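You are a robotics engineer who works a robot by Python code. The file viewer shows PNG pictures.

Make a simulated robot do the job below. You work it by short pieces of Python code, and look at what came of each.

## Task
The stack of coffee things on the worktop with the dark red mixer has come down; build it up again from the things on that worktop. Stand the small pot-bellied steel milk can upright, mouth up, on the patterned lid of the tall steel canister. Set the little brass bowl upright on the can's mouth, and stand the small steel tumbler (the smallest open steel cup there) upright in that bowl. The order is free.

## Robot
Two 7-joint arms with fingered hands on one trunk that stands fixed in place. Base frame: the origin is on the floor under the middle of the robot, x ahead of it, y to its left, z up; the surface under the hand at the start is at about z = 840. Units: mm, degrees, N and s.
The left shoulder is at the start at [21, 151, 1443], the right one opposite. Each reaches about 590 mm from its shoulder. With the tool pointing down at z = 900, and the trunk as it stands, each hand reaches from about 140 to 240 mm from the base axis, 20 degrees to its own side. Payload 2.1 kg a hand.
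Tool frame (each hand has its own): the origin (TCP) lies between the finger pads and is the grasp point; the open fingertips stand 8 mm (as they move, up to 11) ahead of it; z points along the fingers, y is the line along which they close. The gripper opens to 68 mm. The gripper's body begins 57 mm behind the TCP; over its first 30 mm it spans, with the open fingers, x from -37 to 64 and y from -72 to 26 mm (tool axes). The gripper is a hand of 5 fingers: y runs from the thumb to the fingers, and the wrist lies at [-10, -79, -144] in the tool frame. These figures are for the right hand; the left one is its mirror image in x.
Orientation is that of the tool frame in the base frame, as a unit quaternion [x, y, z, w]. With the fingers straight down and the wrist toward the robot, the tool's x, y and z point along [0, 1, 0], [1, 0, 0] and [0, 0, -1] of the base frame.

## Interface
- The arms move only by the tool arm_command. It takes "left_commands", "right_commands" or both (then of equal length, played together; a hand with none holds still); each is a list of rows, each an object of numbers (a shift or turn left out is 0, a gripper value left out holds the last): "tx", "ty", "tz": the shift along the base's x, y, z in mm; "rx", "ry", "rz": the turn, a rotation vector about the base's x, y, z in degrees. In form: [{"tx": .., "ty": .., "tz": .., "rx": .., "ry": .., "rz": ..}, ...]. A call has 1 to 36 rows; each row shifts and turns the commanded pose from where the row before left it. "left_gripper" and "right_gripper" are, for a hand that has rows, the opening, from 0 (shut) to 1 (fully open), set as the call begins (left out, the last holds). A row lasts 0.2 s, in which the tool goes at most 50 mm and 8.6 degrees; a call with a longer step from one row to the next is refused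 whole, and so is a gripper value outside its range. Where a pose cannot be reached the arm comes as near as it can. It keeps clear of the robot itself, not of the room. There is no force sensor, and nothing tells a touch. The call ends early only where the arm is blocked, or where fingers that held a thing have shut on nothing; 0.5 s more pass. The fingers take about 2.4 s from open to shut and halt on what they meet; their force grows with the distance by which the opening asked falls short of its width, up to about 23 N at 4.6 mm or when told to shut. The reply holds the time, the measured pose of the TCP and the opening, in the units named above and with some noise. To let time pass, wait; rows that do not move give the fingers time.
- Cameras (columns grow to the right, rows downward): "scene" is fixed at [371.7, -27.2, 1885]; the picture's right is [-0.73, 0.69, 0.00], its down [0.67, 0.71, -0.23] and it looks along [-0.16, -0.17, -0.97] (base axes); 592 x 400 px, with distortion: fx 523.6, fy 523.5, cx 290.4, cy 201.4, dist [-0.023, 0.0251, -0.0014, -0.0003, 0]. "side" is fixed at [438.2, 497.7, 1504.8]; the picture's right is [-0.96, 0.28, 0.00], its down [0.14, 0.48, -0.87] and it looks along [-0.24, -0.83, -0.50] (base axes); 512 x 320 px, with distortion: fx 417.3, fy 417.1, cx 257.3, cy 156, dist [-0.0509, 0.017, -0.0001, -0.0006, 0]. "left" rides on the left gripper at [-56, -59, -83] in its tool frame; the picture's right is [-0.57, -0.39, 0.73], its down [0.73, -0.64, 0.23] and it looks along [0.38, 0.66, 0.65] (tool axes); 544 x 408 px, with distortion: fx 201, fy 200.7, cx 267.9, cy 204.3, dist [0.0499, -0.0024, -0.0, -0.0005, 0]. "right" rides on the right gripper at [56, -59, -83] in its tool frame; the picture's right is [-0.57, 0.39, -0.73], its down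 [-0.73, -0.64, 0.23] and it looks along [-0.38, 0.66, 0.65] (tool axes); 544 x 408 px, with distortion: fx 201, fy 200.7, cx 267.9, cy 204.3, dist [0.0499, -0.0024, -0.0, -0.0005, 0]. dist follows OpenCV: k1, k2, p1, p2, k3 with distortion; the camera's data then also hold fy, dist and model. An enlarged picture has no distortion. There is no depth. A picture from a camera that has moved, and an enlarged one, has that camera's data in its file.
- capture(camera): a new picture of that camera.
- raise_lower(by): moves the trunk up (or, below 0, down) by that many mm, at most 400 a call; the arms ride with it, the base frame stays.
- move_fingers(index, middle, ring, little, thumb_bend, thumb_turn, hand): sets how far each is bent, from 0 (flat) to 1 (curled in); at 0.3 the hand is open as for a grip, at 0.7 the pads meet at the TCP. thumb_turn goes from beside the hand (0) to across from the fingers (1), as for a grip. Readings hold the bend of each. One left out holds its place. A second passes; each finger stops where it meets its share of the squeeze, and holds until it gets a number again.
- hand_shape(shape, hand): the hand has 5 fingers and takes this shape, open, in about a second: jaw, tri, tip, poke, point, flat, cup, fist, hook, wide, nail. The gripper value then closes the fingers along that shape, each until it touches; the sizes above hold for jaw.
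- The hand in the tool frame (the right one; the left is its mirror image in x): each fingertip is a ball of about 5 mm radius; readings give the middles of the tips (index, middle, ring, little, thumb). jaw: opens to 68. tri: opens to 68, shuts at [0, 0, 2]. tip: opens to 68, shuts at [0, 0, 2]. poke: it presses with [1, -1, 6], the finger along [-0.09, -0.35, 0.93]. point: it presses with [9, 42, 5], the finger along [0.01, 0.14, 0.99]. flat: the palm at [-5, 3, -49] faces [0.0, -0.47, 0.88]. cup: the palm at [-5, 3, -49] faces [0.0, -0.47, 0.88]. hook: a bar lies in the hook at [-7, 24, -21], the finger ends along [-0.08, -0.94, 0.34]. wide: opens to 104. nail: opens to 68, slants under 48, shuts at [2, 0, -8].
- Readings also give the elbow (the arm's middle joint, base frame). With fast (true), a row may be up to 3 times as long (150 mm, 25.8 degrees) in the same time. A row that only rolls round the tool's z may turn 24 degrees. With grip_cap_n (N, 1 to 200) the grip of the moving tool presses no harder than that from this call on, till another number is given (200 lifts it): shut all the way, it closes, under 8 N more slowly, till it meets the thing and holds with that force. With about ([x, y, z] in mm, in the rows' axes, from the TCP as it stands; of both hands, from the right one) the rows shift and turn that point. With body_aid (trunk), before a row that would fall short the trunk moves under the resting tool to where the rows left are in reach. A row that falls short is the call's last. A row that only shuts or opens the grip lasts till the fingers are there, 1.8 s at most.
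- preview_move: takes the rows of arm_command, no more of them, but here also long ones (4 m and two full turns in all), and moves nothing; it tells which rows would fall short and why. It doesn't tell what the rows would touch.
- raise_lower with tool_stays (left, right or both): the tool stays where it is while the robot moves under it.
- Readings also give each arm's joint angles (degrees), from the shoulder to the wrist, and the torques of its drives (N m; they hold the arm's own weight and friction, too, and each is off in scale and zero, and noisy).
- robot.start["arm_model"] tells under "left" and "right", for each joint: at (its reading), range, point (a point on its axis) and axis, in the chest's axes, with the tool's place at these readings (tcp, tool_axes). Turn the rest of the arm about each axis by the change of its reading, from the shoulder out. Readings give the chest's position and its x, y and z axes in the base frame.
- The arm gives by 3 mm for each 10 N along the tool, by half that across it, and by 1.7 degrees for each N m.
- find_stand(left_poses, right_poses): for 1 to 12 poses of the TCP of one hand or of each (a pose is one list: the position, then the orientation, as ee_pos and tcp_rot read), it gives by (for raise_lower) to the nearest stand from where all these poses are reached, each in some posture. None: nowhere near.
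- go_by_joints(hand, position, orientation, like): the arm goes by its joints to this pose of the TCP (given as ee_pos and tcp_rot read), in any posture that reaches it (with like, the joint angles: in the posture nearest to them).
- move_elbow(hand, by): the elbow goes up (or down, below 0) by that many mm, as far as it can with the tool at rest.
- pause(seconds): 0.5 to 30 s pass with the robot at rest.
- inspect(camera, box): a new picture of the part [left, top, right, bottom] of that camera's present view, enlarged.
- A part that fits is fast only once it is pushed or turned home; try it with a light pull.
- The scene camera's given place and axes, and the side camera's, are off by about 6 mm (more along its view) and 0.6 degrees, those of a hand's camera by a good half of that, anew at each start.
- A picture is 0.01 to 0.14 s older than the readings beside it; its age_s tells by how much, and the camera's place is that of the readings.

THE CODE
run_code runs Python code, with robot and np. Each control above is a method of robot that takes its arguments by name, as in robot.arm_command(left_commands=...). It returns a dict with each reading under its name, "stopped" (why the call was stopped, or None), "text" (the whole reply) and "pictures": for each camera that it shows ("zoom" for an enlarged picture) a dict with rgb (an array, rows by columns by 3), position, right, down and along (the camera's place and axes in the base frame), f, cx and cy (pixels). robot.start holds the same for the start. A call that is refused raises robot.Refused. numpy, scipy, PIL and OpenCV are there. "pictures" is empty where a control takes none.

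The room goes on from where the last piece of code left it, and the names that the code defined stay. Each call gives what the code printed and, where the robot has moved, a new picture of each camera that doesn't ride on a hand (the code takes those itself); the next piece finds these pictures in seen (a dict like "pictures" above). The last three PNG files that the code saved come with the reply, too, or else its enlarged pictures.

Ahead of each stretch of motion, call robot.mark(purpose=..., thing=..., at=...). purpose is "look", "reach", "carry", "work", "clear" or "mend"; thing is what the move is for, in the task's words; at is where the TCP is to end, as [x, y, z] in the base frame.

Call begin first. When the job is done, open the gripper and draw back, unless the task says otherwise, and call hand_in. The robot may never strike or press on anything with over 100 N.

Request:
begin()

```text
The code runs in /workdir/runs/start0.
time_s: 0.0
left_ee_pos: [299.8, -6.2, 1246.1]
left_tcp_rot: [0.707, 0.707, 0.001, -0.001]
left_grip_width: 67.9
left_shape: jaw
left_bend: [0.3, 0.3, 0.3, 0.3, 0.3, 0.97]
left_fingertips: [[-4.0, 38.1, 1.4], [6.7, 39.4, 3.4], [18.4, 38.6, 0.3], [28.5, 38.1, -12.5], [-0.2, -39.5, 0.7]]
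left_joint angles: [29.9, 3.1, -46.2, 121.6, -3.6, -114.1, 44.7]
left_joint torques: [3.75, -1.63, 0.56, 1.49, -0.11, 0.15, 0.01]
left_elbow: [146.9, 141.0, 1261.0]
right_ee_pos: [226.6, -300.5, 1227.7]
right_tcp_rot: [0.707, 0.708, 0.0, -0.001]
right_grip_width: 68.1
right_shape: jaw
right_bend: [0.3, 0.3, 0.3, 0.3, 0.3, 0.97]
right_fingertips: [[3.7, 38.1, 1.7], [-5.6, 39.2, 3.0], [-17.7, 39.2, 0.3], [-28.1, 37.2, -11.8], [0.1, -38.4, 0.9]]
right_joint angles: [-49.1, 52.9, 44.8, 134.1, 56.1, -62.8, 16.2]
right_joint torques: [-0.02, 2.69, 2.0, 0.88, -0.02, 0.25, -0.01]
right_elbow: [-55.9, -338.9, 1352.8]
trunk travel left (down, up): [-682.0, 222.0]
chest position: [4.4, -2.3, 1443.3]
chest axes: [[1.0, 0.0, -0.0077], [0.0, 1.0, 0.0019], [0.0077, -0.0019, 1.0]]
at 0 s; pictures: scene, side
```

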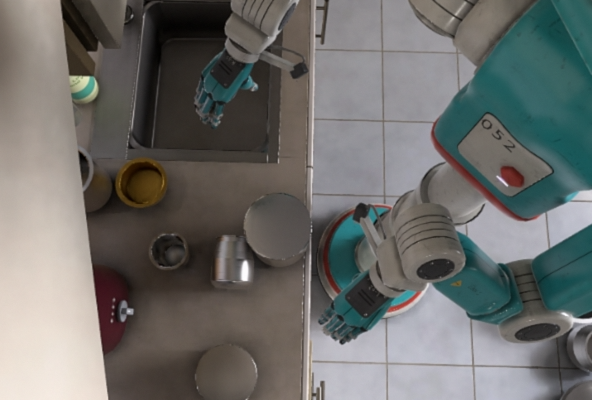

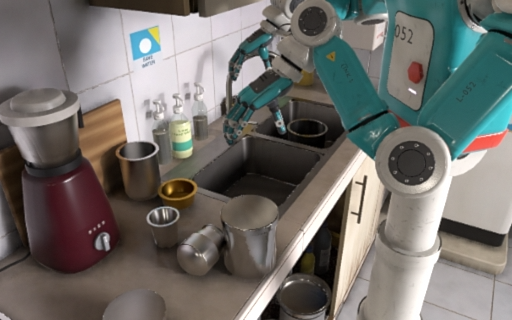

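```python
from PIL import Image
import json
print(robot.start.keys())
for k,v in robot.start['pictures'].items():
    print(k,{a:(b if a!='rgb' else b.shape) for a,b in v.items()})
print(robot.start['arm_model'])
z1=robot.inspect(camera='scene',box=[100,140,330,310])
z2=robot.inspect(camera='side',box=[100,130,300,290])
print(z1['text'])
print({a:(b if a!='rgb' else b.shape) for a,b in z1['pictures']['zoom'].items()})
```

```text
dict_keys(['stopped', 'text', 'time_s', 'left_ee_pos', 'left_tcp_rot', 'left_grip_width', 'left_shape', 'left_bend', 'left_fingertips', 'left_joint angles', 'left_joint torques', 'left_elbow', 'right_ee_pos', 'right_tcp_rot', 'right_grip_width', 'right_shape', 'right_bend', 'right_fingertips', 'right_joint angles', 'right_joint torques', 'right_elbow', 'trunk travel left (down, up)', 'chest position', 'chest axes', 'pictures', 'arm_model'])
scene {'position': array([ 371.7,  -27.2, 1885. ]), 'right': array([-0.7279,  0.6857,  0.    ]), 'down': array([ 0.6666,  0.7076, -0.2343]), 'along': array([-0.1607, -0.1705, -0.9722]), 'f': 523.6, 'cx': 290.4, 'cy': 201.4, 'fy': 523.5, 'dist': array([-0.023 ,  0.0251, -0.0014, -0.0003,  0.    ]), 'model': 'radial', 'age_s': 0.088, 'rgb': (400, 592, 3)}
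right {'position': array([ 166. , -245.4, 1310.2]), 'right': array([ 0.3895, -0.5666,  0.7261]), 'down': array([-0.6401, -0.7334, -0.229 ]), 'along': array([ 0.6623, -0.3755, -0.6483]), 'f': 201.0, 'cx': 267.9, 'cy': 204.3, 'fy': 200.7, 'dist': array([ 0.0499, -0.0024, -0.    , -0.0005,  0.    ]), 'model': 'radial', 'age_s': 0.026, 'rgb': (408, 544, 3)}
left {'position': array([ 242.2,  -62.4, 1328.4]), 'right': array([-0.3881, -0.5655, -0.7277]), 'down': array([-0.6396,  0.7338, -0.2292]), 'along': array([ 0.6636,  0.3764, -0.6465]), 'f': 201.0, 'cx': 267.9, 'cy': 204.3, 'fy': 200.7, 'dist': array([ 0.0499, -0.0024, -0.    , -0.0005,  0.    ]), 'model': 'radial', 'age_s': 0.026, 'rgb': (408, 544, 3)}
side {'position': array([ 438.2,  497.7, 1504.8]), 'right': array([-0.9614,  0.2752,  0.    ]), 'down': array([ 0.1366,  0.4774, -0.868 ]), 'along': array([-0.2389, -0.8345, -0.4966]), 'f': 417.3, 'cx': 257.3, 'cy': 156.0, 'fy': 417.1, 'dist': array([-0.0509,  0.017 , -0.0001, -0.0006,  0.    ]), 'model': 'radial', 'age_s': 0.091, 'rgb': (320, 512, 3)}
{'left': {'at': [29.9, 3.08, -46.16, 121.58, -3.56, -114.11, 44.69], 'range': [[-66.0, 170.0], [-23.0, 147.0], [-147.0, 147.0], [2.0, 144.0], [-164.0, 164.0], [-115.0, 115.0], [-172.0, 172.0]], 'point': [[17.0, 94.4, 0.1], [17.0, 153.5, -0.1], [49.7, 157.0, -56.7], [141.8, 146.7, -180.9], [178.0, 96.9, -148.9], [214.4, 9.2, -50.1], [247.9, 9.0, -93.8]], 'axis': [[0.0, -1.0, 0.0019], [0.8658, 0.0009, 0.5004], [-0.4996, -0.0521, 0.8647], [-0.6059, -0.6924, -0.3918], [-0.2658, 0.6403, -0.7207], [-0.5582, -0.7117, -0.4265], [-0.6089, 0.0022, 0.7932]], 'slides': [False, False, False, False, False, False, False], 'tcp': [294.9, -1.1, -193.3], 'tool_axes': [[0.0005, 1.0, -0.0024], [1.0, -0.0004, 0.0089], [0.0089, -0.0024, -1.0]]}, 'right':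 {'at': [-49.14, 52.93, 44.82, 134.13, 56.1, -62.75, 16.24], 'range': [[-66.0, 170.0], [-23.0, 147.0], [-147.0, 147.0], [2.0, 144.0], [-164.0, 164.0], [-115.0, 115.0], [-172.0, 172.0]], 'point': [[17.0, -89.0, 0.4], [17.0, -148.1, 0.5], [-12.8, -200.5, -25.3], [-59.8, -333.4, -89.7], [9.2, -339.2, -89.8], [140.2, -304.8, -68.5], [173.7, -304.9, -112.2]], 'axis': [[0.0, -1.0, 0.0019], [-0.6558, 0.0014, 0.7549], [-0.4551, -0.7986, -0.3938], [-0.035, -0.4259, 0.9041], [0.9555, 0.2508, 0.1551], [0.2235, -0.9591, 0.1739], [0.6085, -0.002, -0.7935]], 'slides': [False, False, False, False, False, False, False], 'tcp': [220.7, -295.3, -211.7], 'tool_axes': [[-0.0016, 1.0, -0.0038], [1.0, 0.0017, 0.0084], [0.0084, -0.0038, -1.0]]}}
2.34 times; it has an f, cx and cy of its own
{'position': array([ 371.7,  -27.2, 1885. ]), 'right': array([-0.7279,  0.6857,  0.    ]), 'down': array([ 0.6666,  0.7076, -0.2343]), 'along': array([-0.1607, -0.1705, -0.9722]), 'f': 1224.9, 'cx': 472.9, 'cy': 143.6, 'age_s': 0.088, 'rgb': (399, 592, 3)}
at 0 s; pictures: 002_zoom.png, 003_zoom.png
```

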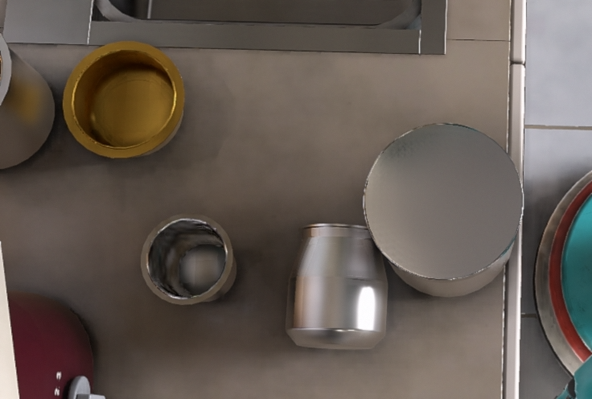

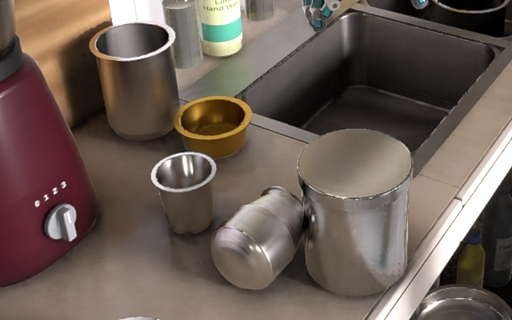

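```python
def save(p,name,s=1):
    im=Image.fromarray(np.asarray(p['rgb']).astype('uint8'))
    if s!=1: im=im.resize((int(im.width*s),int(im.height*s)),Image.LANCZOS)
    im.save(name)
cl=robot.capture(camera='left')['pictures']['left']
cr=robot.capture(camera='right')['pictures']['right']
z3=robot.inspect(camera='scene',box=[160,310,300,400])['pictures']['zoom']
save(cl,'a.png',2);save(cr,'b.png',2);save(z3,'c.png',1.5)
```

```text
at 0 s; pictures: a.png, b.png, c.png
```

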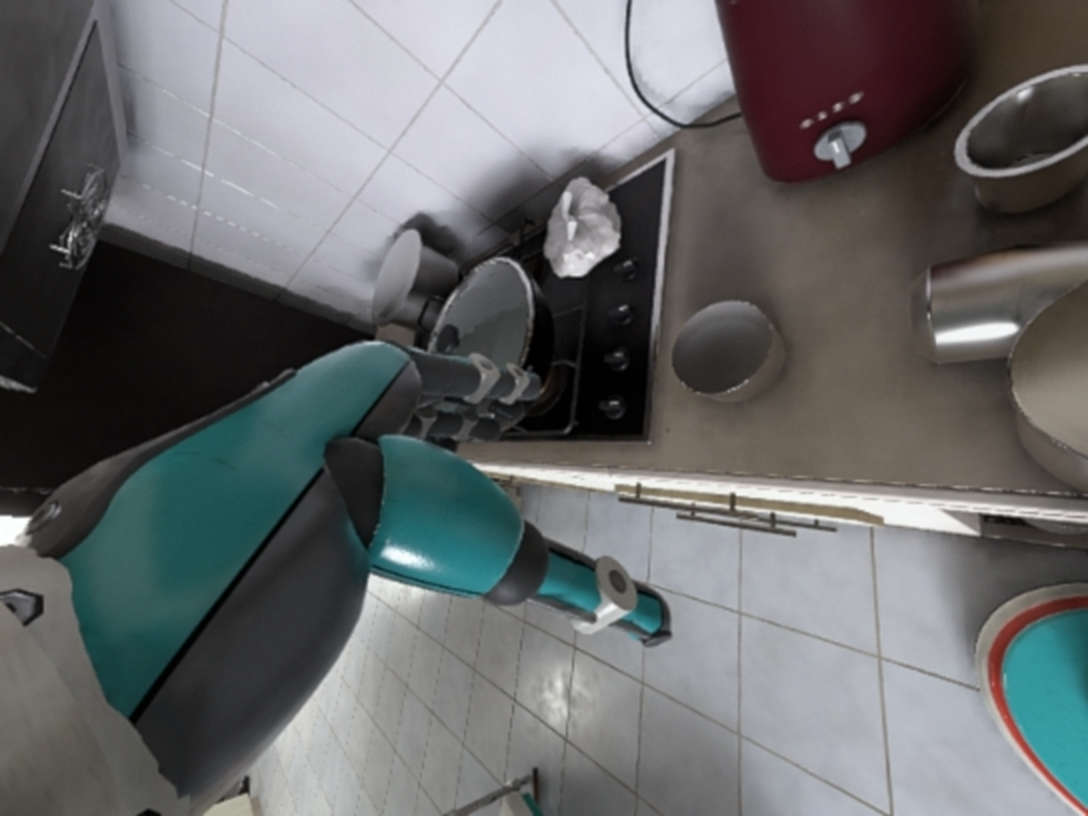

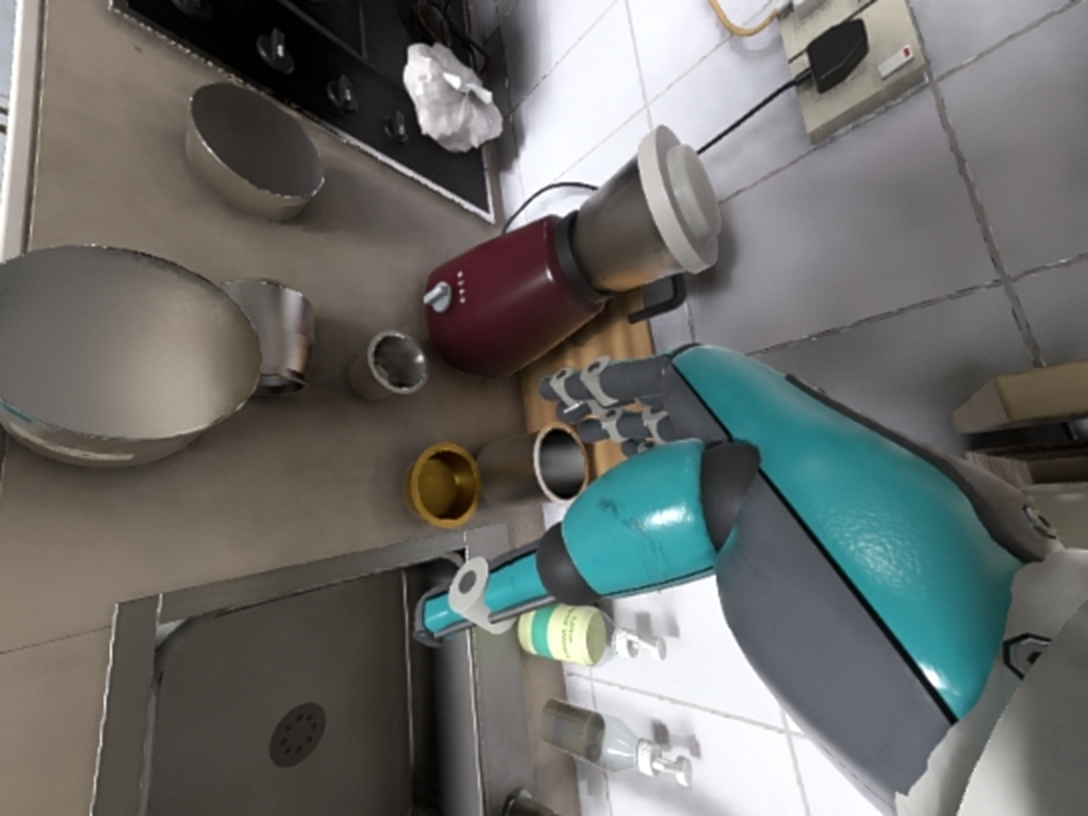

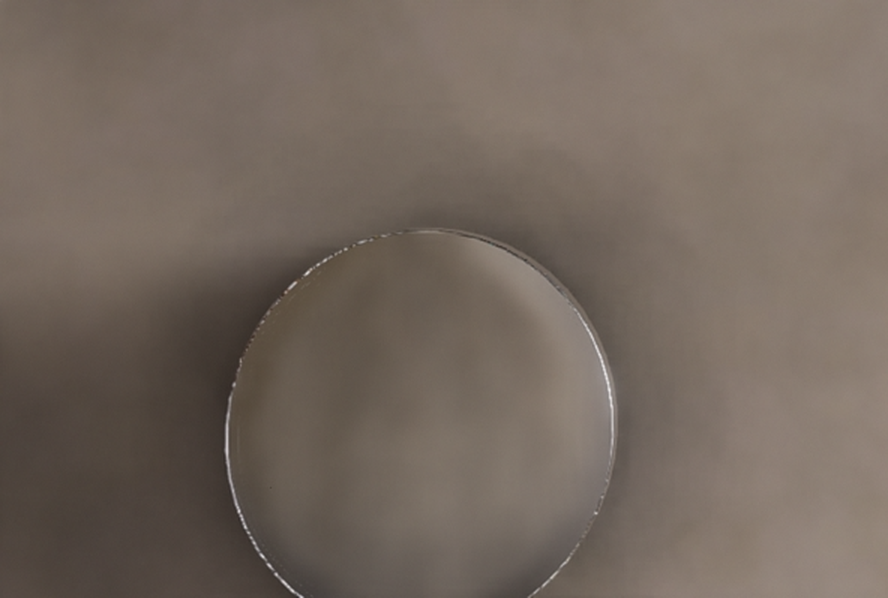

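```python
import cv2
from scipy.spatial.transform import Rotation as Ro
from scipy.optimize import least_squares
def proj(p,X):
    X=np.atleast_2d(np.asarray(X,float))-p['position']
    r,d,a=ortho(p)
    x=X@r/(X@a); y=X@d/(X@a)
    if 'dist' in p and p['dist'] is not None:
        k1,k2,p1,p2,k3=p['dist']; r2=x*x+y*y; s=1+k1*r2+k2*r2**2+k3*r2**3
        x,y=x*s+2*p1*x*y+p2*(r2+2*x*x), y*s+p1*(r2+2*y*y)+2*p2*x*y
    return np.c_[p['f']*x+p['cx'],p.get('fy',p['f'])*y+p['cy']]
def ortho(p):
    M=np.array([p['right'],p['down'],p['along']],float)
    U,_,V=np.linalg.svd(M); M=U@V
    return M[0],M[1],M[2]
def ray(p,uv):
    uv=np.asarray(uv,float)
    K=np.array([[p['f'],0,p['cx']],[0,p.get('fy',p['f']),p['cy']],[0,0,1.]])
    dist=np.asarray(p['dist'],float) if 'dist' in p else np.zeros(5)
    x,y=cv2.undistortPointsIter(uv.reshape(1,1,2),K,dist,None,None,(3,100,1e-9)).ravel()
    r,d,a=ortho(p); v=x*r+y*d+a
    return v/np.linalg.norm(v)
def onz(p,uv,z):
    v=ray(p,uv); return p['position']+v*(z-p['position'][2])/v[2]
def tri(*pairs):
    A=np.zeros((3,3));b=np.zeros(3)
    for p,uv in pairs:
        v=ray(p,uv);M=np.eye(3)-np.outer(v,v);A+=M;b+=M@p['position']
    X=np.linalg.solve(A,b)
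    return X,[float(np.linalg.norm(np.cross(X-p['position'],ray(p,uv)))) for p,uv in pairs]
def zoom(cam,box):
    return robot.inspect(camera=cam,box=box)['pictures']['zoom']
Z={}
Z['sc_can']=zoom('scene',[195,185,325,300])
Z['si_can']=zoom('side',[170,188,290,285])
Z['r_can']=zoom('right',[0,100,180,250])
for k in Z: save(Z[k],k+'.png',2); print(k,Z[k]['rgb'].shape,Z[k]['f'])
```

```text
sc_can (399, 592, 3) 1812.1
si_can (320, 512, 3) 1364.0
r_can (410, 544, 3) 558.5
at 0 s; pictures: sc_can.png, si_can.png, r_can.png
```

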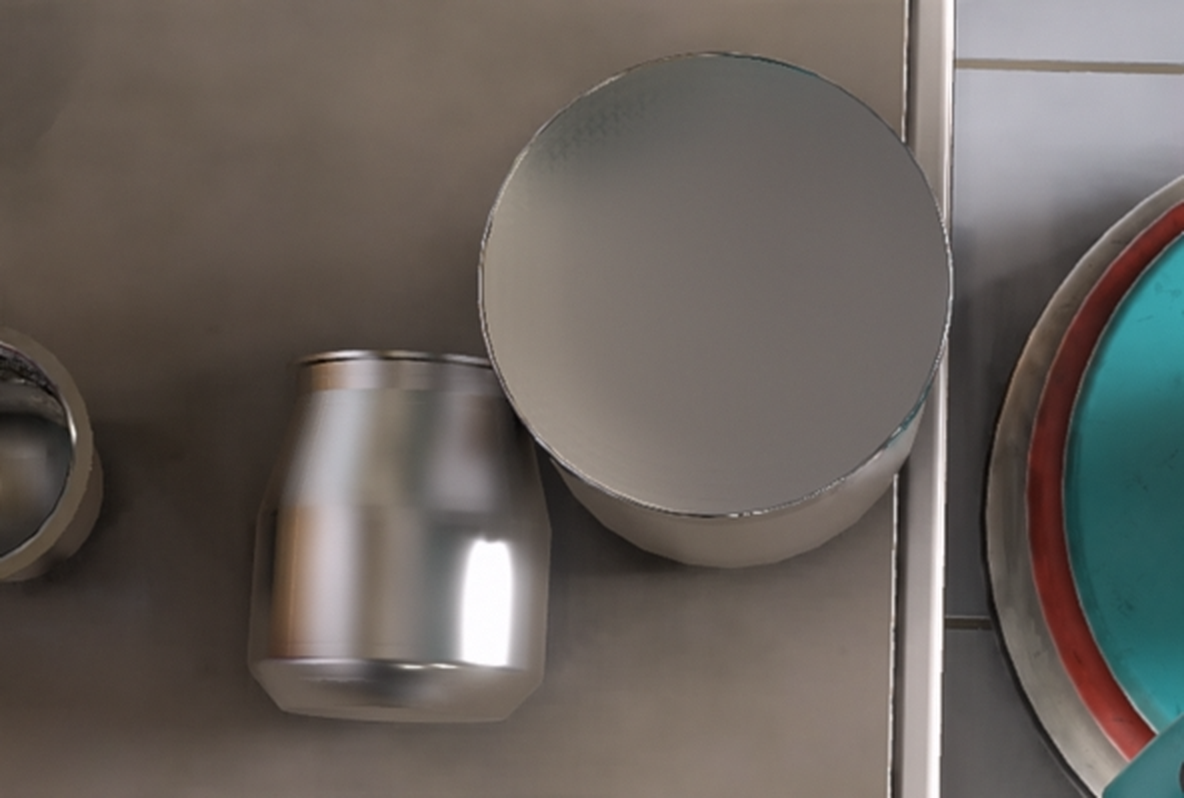

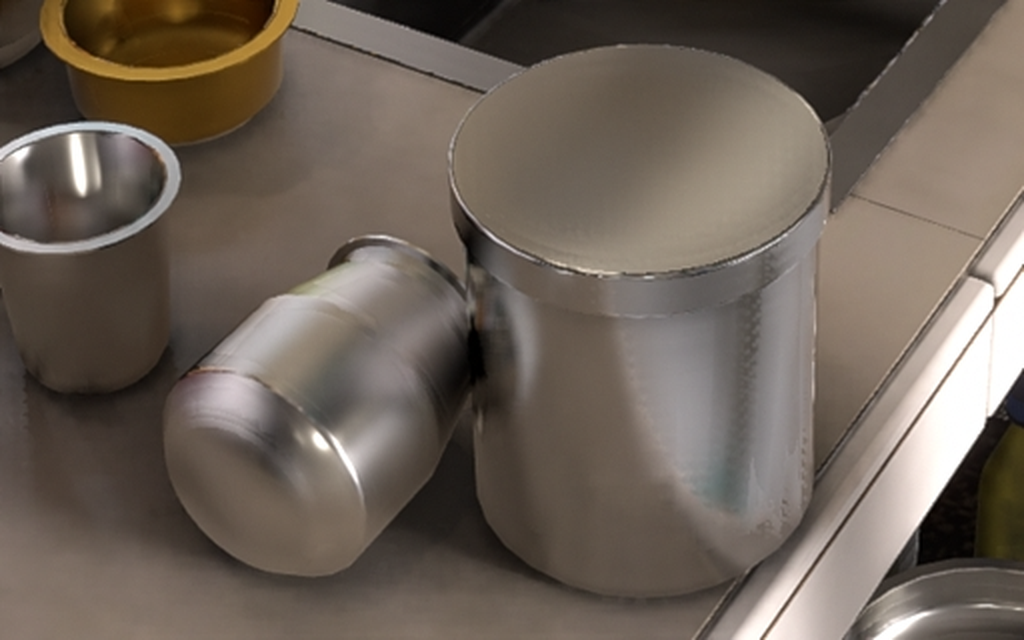

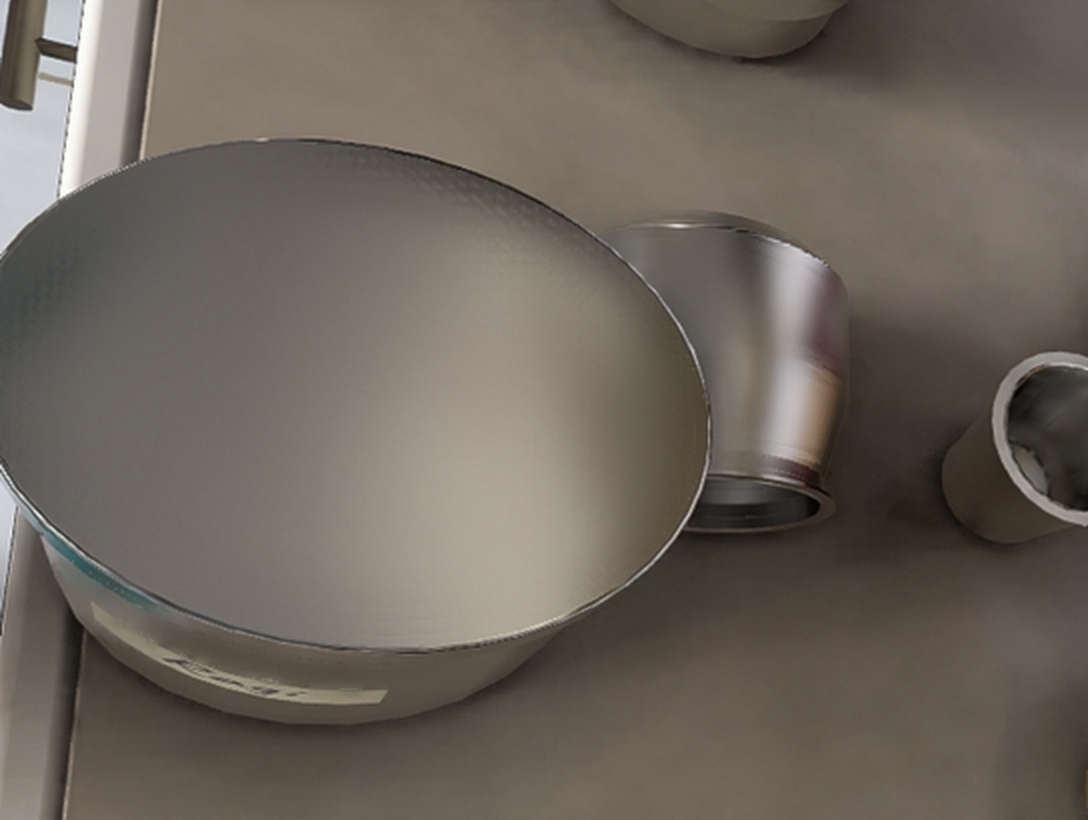

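```python
def up(pts,s=2): return (np.asarray(pts,float)+0.5)/s-0.5
def circ(c,r,n=720,ax=(0,0,1)):
    ax=np.asarray(ax,float);ax/=np.linalg.norm(ax)
    e1=np.cross(ax,[1,0,0] if abs(ax[0])<.9 else [0,1,0]);e1/=np.linalg.norm(e1);e2=np.cross(ax,e1)
    t=np.linspace(0,2*np.pi,n,endpoint=False)
    return np.asarray(c)+r*(np.outer(np.cos(t),e1)+np.outer(np.sin(t),e2))
def fitcirc(obs,x0):
    def res(x):
        out=[]
        for p,pts in obs:
            for uv in pts:
                X=onz(p,uv,x[2]); out.append(np.hypot(*(X[:2]-x[:2]))-x[3])
        return np.array(out)
    s=least_squares(res,x0); return s.x,np.round(s.fun,1)
lid_sc=up([(715,52),(480,290),(952,280),(715,516),(560,112),(880,118),(540,440),(900,430)])
lid_si=up([(640,44),(449,165),(831,160),(635,275),(520,70),(780,80),(520,250),(770,240)])
lid_r=up([(300,139),(710,420),(400,652),(600,237),(620,587),(100,582),(100,178)])
print(fitcirc([(Z['sc_can'],lid_sc),(Z['si_can'],lid_si)],[270,-130,1150,50]))
print(fitcirc([(Z['sc_can'],lid_sc),(Z['r_can'],lid_r)],[270,-130,1150,50]))
print(fitcirc([(Z['sc_can'],lid_sc),(Z['si_can'],lid_si),(Z['r_can'],lid_r)],[270,-130,1150,50]))
Z['sc_b']=zoom('scene',[80,150,230,280])
Z['si_b']=zoom('side',[120,165,230,255])
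Z['r_b']=zoom('right',[165,155,270,275])
for k in ['sc_b','si_b','r_b']: save(Z[k],k+'.png',2); print(k,Z[k]['rgb'].shape,Z[k]['f'])
```

```text
(array([ 266.42504241, -169.08155372,  979.96636911,   59.70513328]), array([-0.5,  1.8, -1.2,  1.1,  0.4, -1.7,  2. , -0.1, -0.6, -1.8,  2.4,
       -0.4, -1.3,  1.3, -1.6,  0.4]))
(array([ 267.97743139, -172.10865476,  971.53721759,   61.29711066]), array([-1.1, -2.3,  0.7, -0.4, -2.3, -0.3, -1.6,  0.9, -0.3,  2.6,  0.6,
        2.4,  1.8,  0.8, -1.6]))
(array([ 266.15899558, -172.25423621,  977.27876851,   60.34679469]), array([-3. , -0.5,  0.3,  2.6, -2.8, -2.2,  1.5,  2.2, -0.6, -2.7,  2.5,
       -1.1, -1.7,  1.6, -2.6,  0.1, -1.3,  3.3,  1.3,  2.2,  2.8,  0.8,
       -2.7]))
sc_b (399, 592, 3) 1601.1
si_b (320, 512, 3) 1470.0
r_b (410, 544, 3) 688.3
at 0 s; pictures: sc_b.png, si_b.png, r_b.png
```

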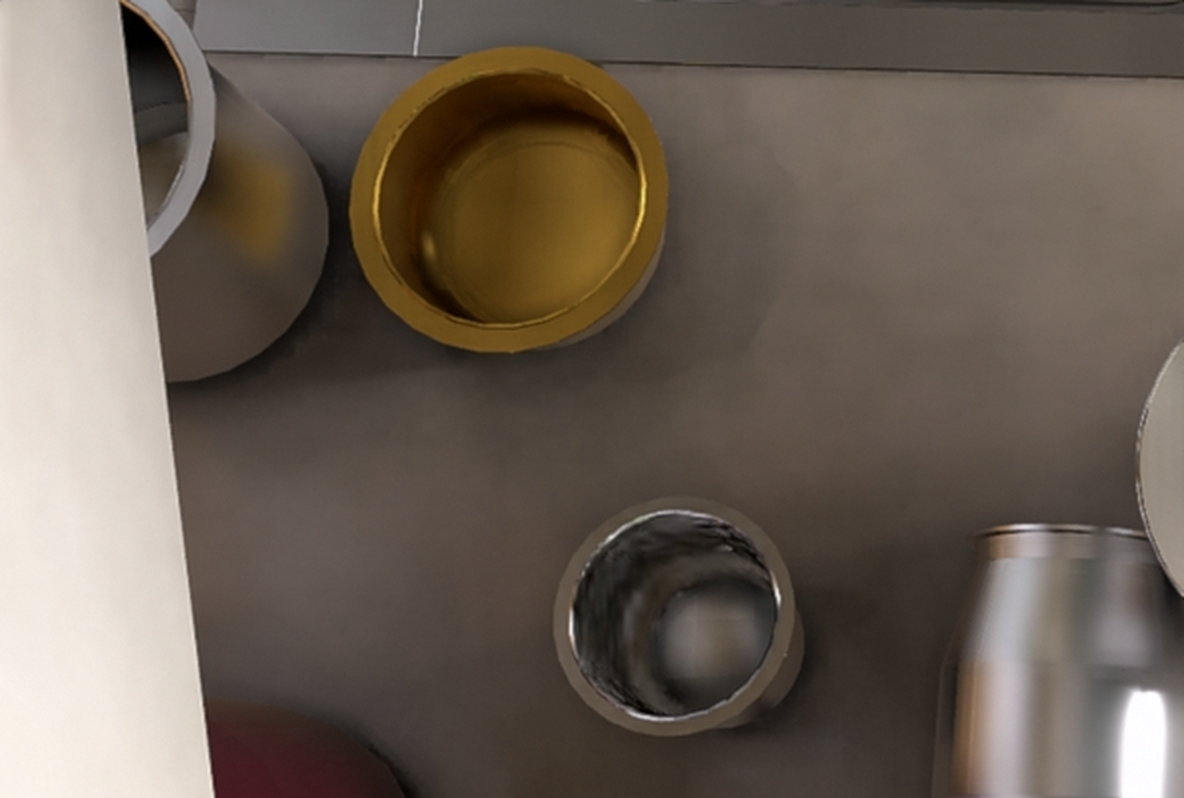

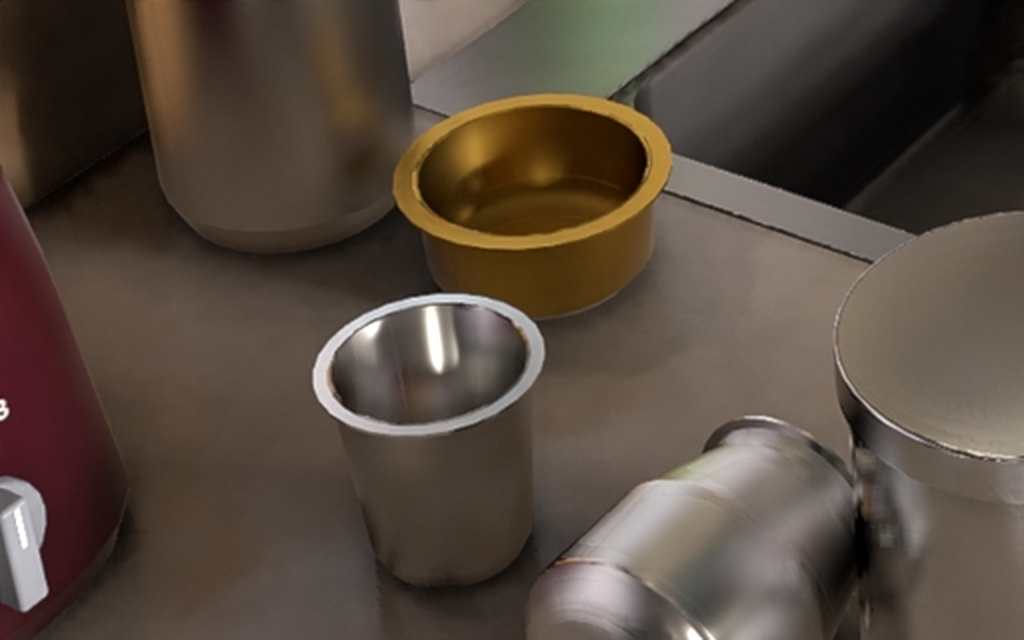

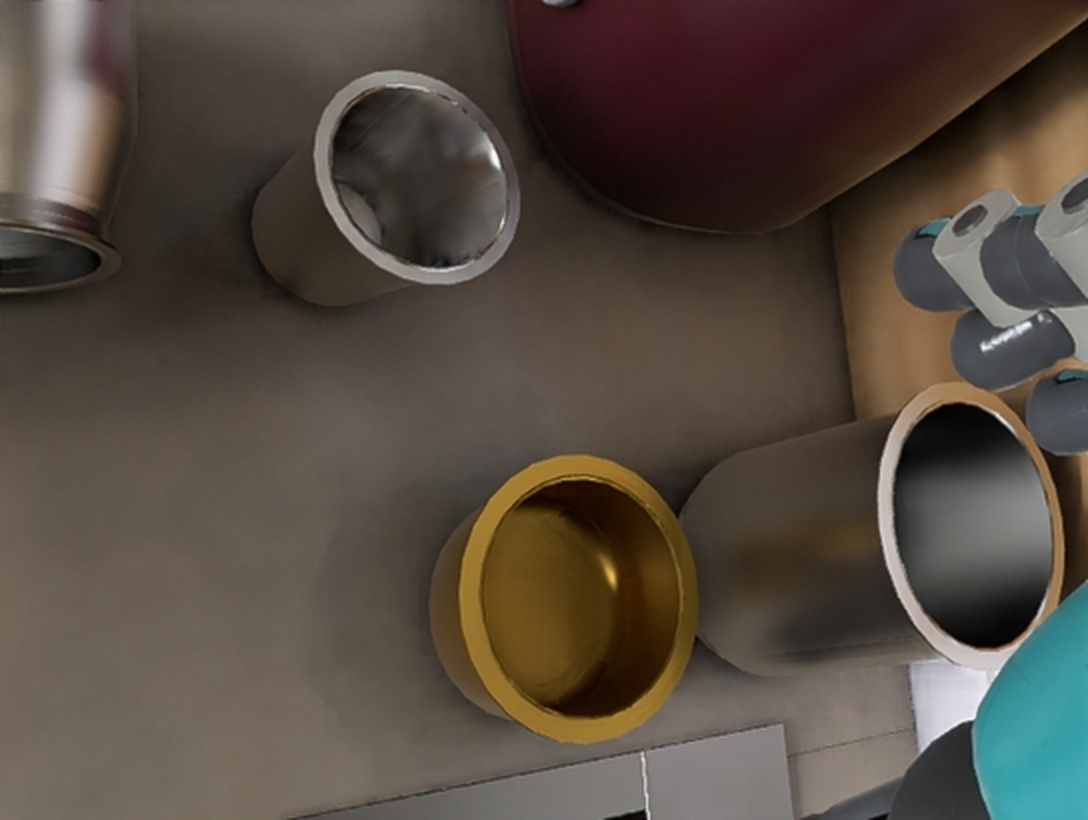

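```python
bowl_sc=up([(515,46),(350,200),(668,195),(505,352),(400,92),(620,84),(393,310),(618,305)])
bowl_si=up([(550,94),(393,188),(672,155),(515,249),(445,119),(640,114),(430,232),(620,222)])
bowl_r=up([(578,455),(459,595),(698,600),(580,743),(497,490),(662,498),(495,695),(664,697)])
tum_sc=up([(678,497),(554,620),(796,610),(670,736),(590,534),(762,529),(587,702),(760,700)])
tum_si=up([(445,294),(313,378),(545,350),(410,435),(360,316),(520,313),(340,420),(500,410)])
tum_r=up([(395,70),(314,155),(520,200),(440,284),(340,92),(480,113),(355,243),(495,262)])
big_r=up([(950,382),(878,500),(1064,550),(985,670),(905,410),(1025,430),(915,620)])
print(fitcirc([(Z['sc_b'],bowl_sc),(Z['si_b'],bowl_si),(Z['r_b'],bowl_r)],[370,-330,880,50]))
print(fitcirc([(Z['sc_b'],tum_sc),(Z['si_b'],tum_si),(Z['r_b'],tum_r)],[370,-330,880,50]))
Z['l_a']=zoom('left',[430,20,544,260])
Z['l_b']=zoom('left',[290,60,420,240])
Z['r_c']=zoom('right',[40,0,260,130])
for k in ['l_a','l_b','r_c']: save(Z[k],k+'.png',2); print(k,Z[k]['rgb'].shape,Z[k]['f'])
```

```text
(array([ 393.75821774, -436.69431359,  884.87620861,   51.42903909]), array([-2.6, -0.6,  0.8,  2.8, -1.6, -1.8,  1.3,  2.9, -1.3, -4.2,  4.3,
        1.1, -3.8,  1.9, -2.2,  3.4, -1.1, -4.6,  5. ,  1.4, -3.8,  2.8,
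       -3.3,  3.1]))
(array([ 440.48729369, -287.60303876,  915.4188503 ,   36.68282563]), array([-2.9, -0.6,  1. ,  2.8, -2.1, -1.3,  1.3,  3.4, -0.4, -3.6,  3.6,
        0.3, -2.6,  1.7, -1.9,  2.5, -1.1, -3.8,  4.1,  1.4, -3.5,  1.1,
       -2.8,  3.2]))
l_a (410, 544, 3) 361.1
l_b (410, 544, 3) 465.8
r_c (410, 544, 3) 527.4
at 0 s; pictures: l_a.png, l_b.png, r_c.png
```

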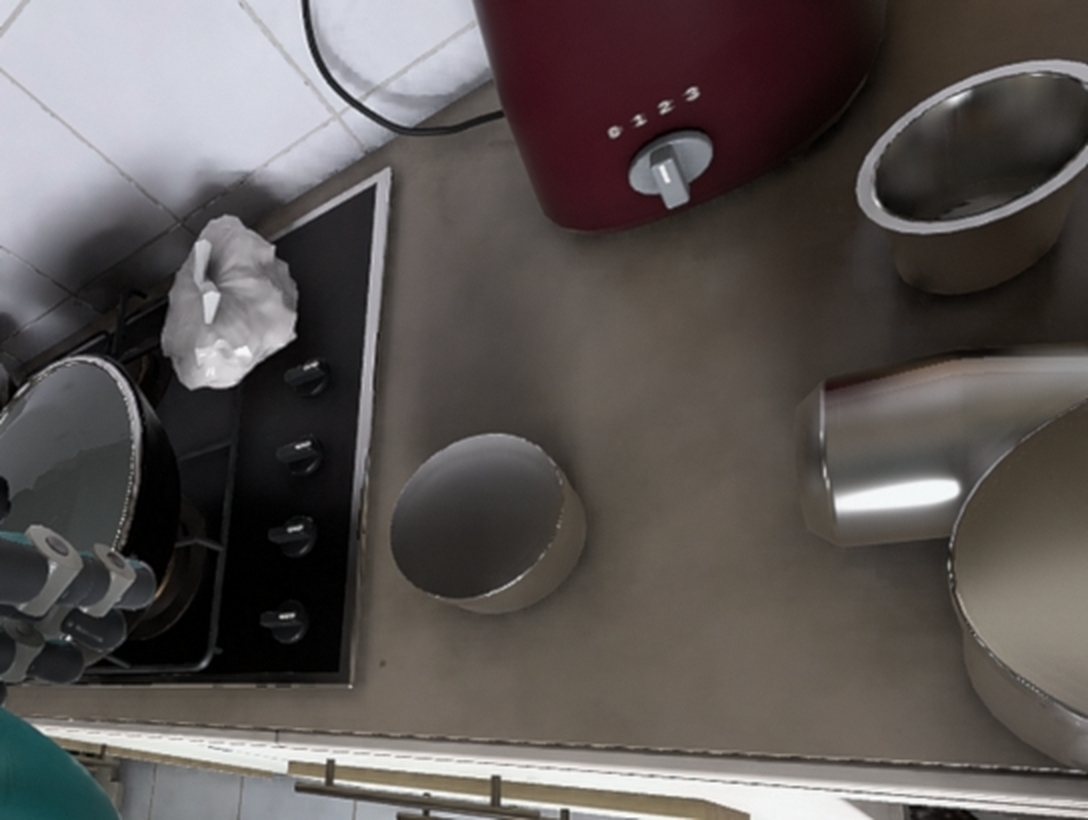

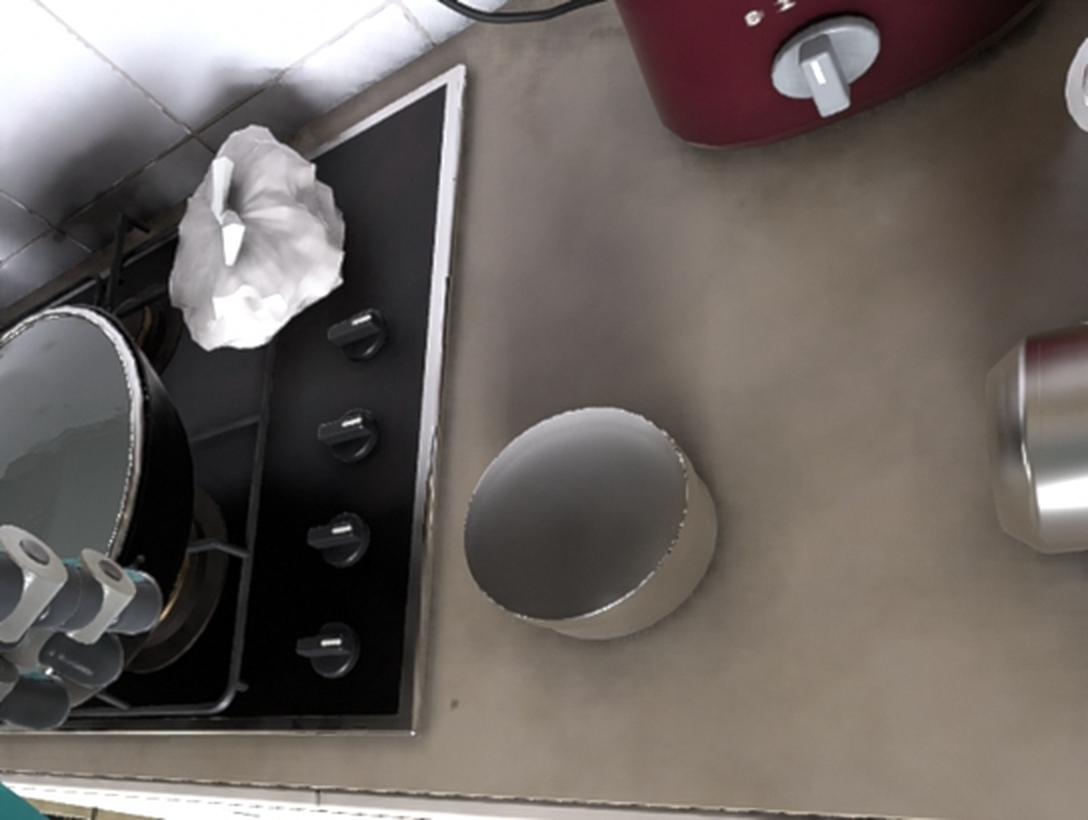

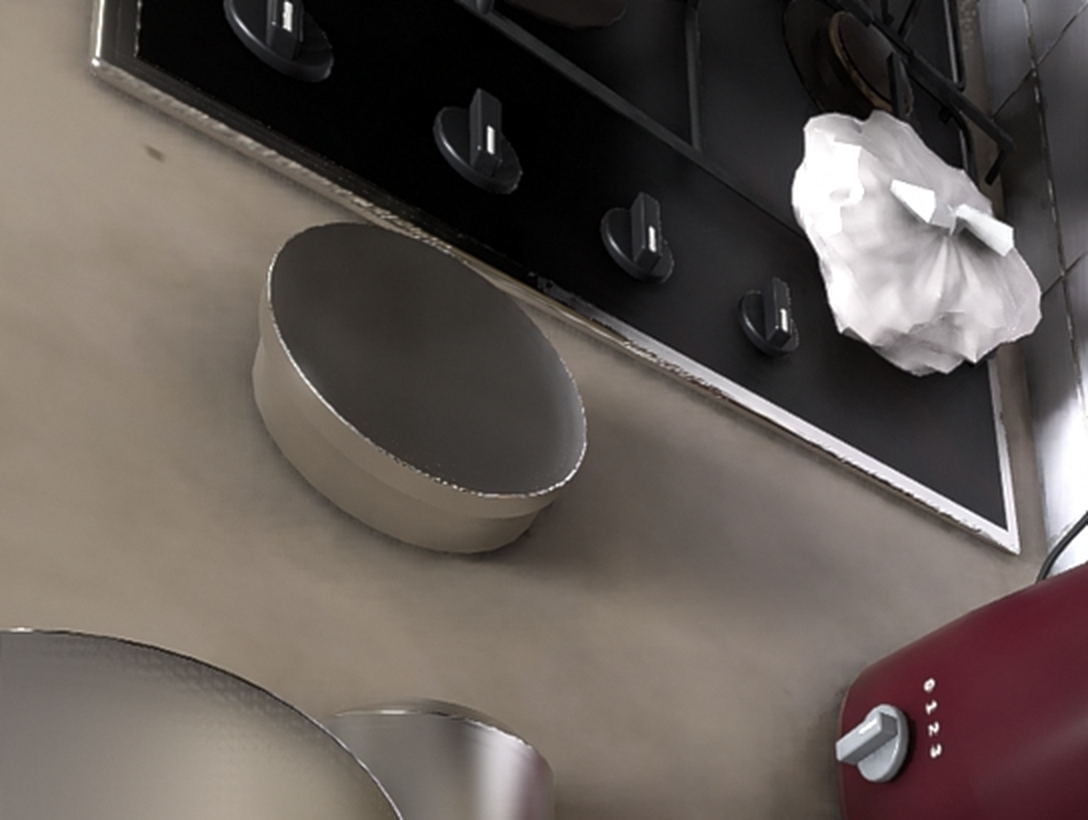

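```python
Z['sc_s']=zoom('scene',[110,100,330,200])
Z['si_s']=zoom('side',[60,170,320,290])
Z['r_s']=zoom('right',[0,230,280,400])
for k in ['sc_s','si_s','r_s']: save(Z[k],k+'.png',2); print(k,Z[k]['rgb'].shape,Z[k]['f'])
```

```text
sc_s (399, 592, 3) 1406.7
si_s (320, 512, 3) 811.6
r_s (410, 544, 3) 417.9
at 0 s; pictures: sc_s.png, si_s.png, r_s.png
```

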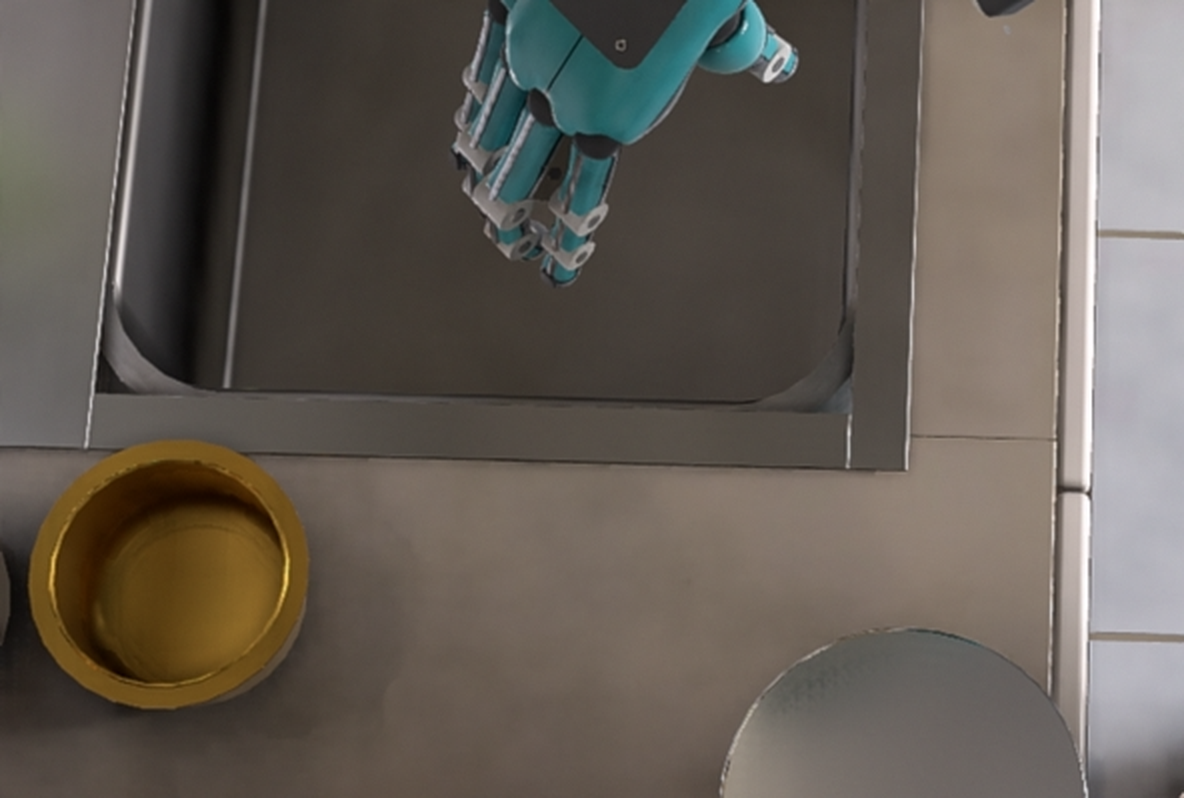

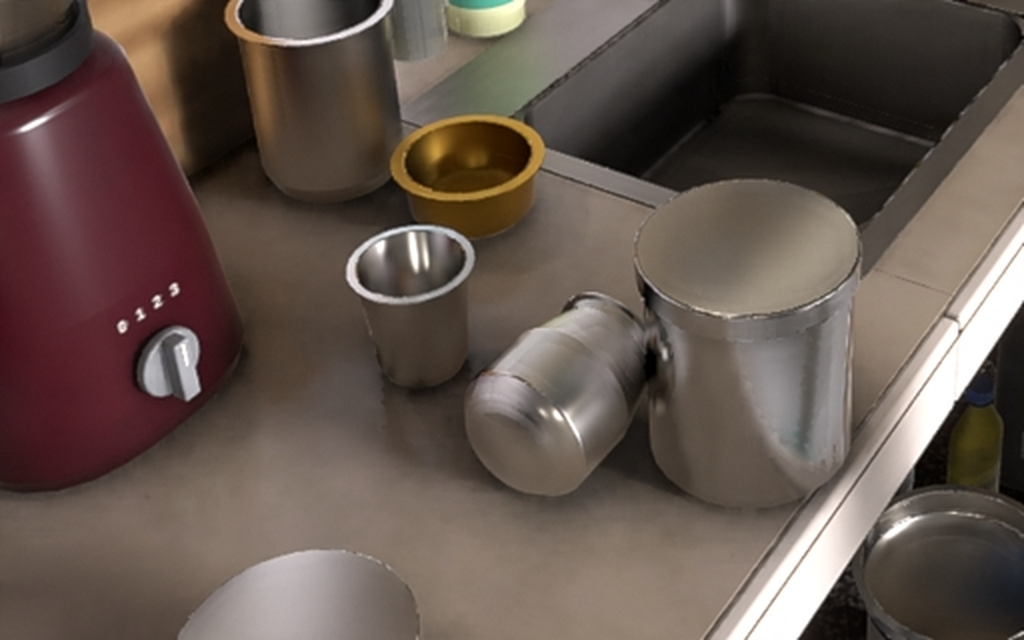

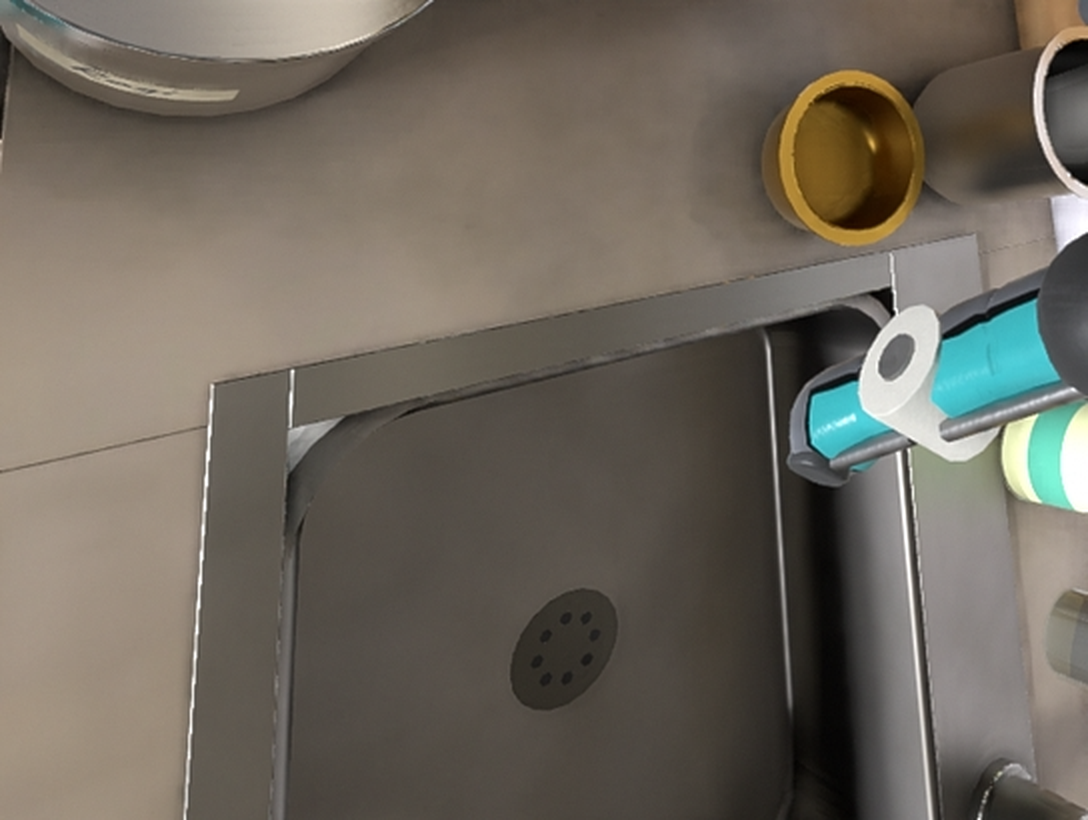

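```python
Z['sc_m']=zoom('scene',[85,275,185,345])
Z['sc_hr']=zoom('scene',[180,60,280,135])
Z['sc_hl']=zoom('scene',[300,280,400,355])
for k in ['sc_m','sc_hr','sc_hl']: save(Z[k],k+'.png',2); print(k,Z[k]['rgb'].shape,Z[k]['f'])
def tips(r,h):
    R=Ro.from_quat(r[h+'_tcp_rot']).as_matrix()
    return np.array(r[h+'_ee_pos'])+np.array(r[h+'_fingertips'])@R.T
def overlay(p,name,ptsets,s=2):
    im=cv2.resize(np.asarray(p['rgb']).astype('uint8'),None,fx=s,fy=s,interpolation=cv2.INTER_CUBIC)
    cols=[(255,0,0),(0,255,0),(0,128,255),(255,255,0),(255,0,255),(0,255,255)]
    for i,P in enumerate(ptsets):
        P=np.atleast_2d(P)
        P=P[(P-p['position'])@p['along']>5]
        if len(P)==0: continue
        for u,v in (proj(p,P)+.5)*s-.5:
            if abs(u)<5000 and abs(v)<5000: cv2.circle(im,(int(round(u)),int(round(v))),1 if len(P)>10 else 3,cols[i%6],-1)
    Image.fromarray(im).save(name)
overlay(Z['sc_hr'],'sc_hr.png',[tips(robot.start,'right')])
overlay(Z['sc_hl'],'sc_hl.png',[tips(robot.start,'left')])
```

```text
sc_m (399, 592, 3) 2954.3
sc_hr (399, 592, 3) 2778.1
sc_hl (399, 592, 3) 2762.9
at 0 s; pictures: sc_m.png, sc_hr.png, sc_hl.png
```

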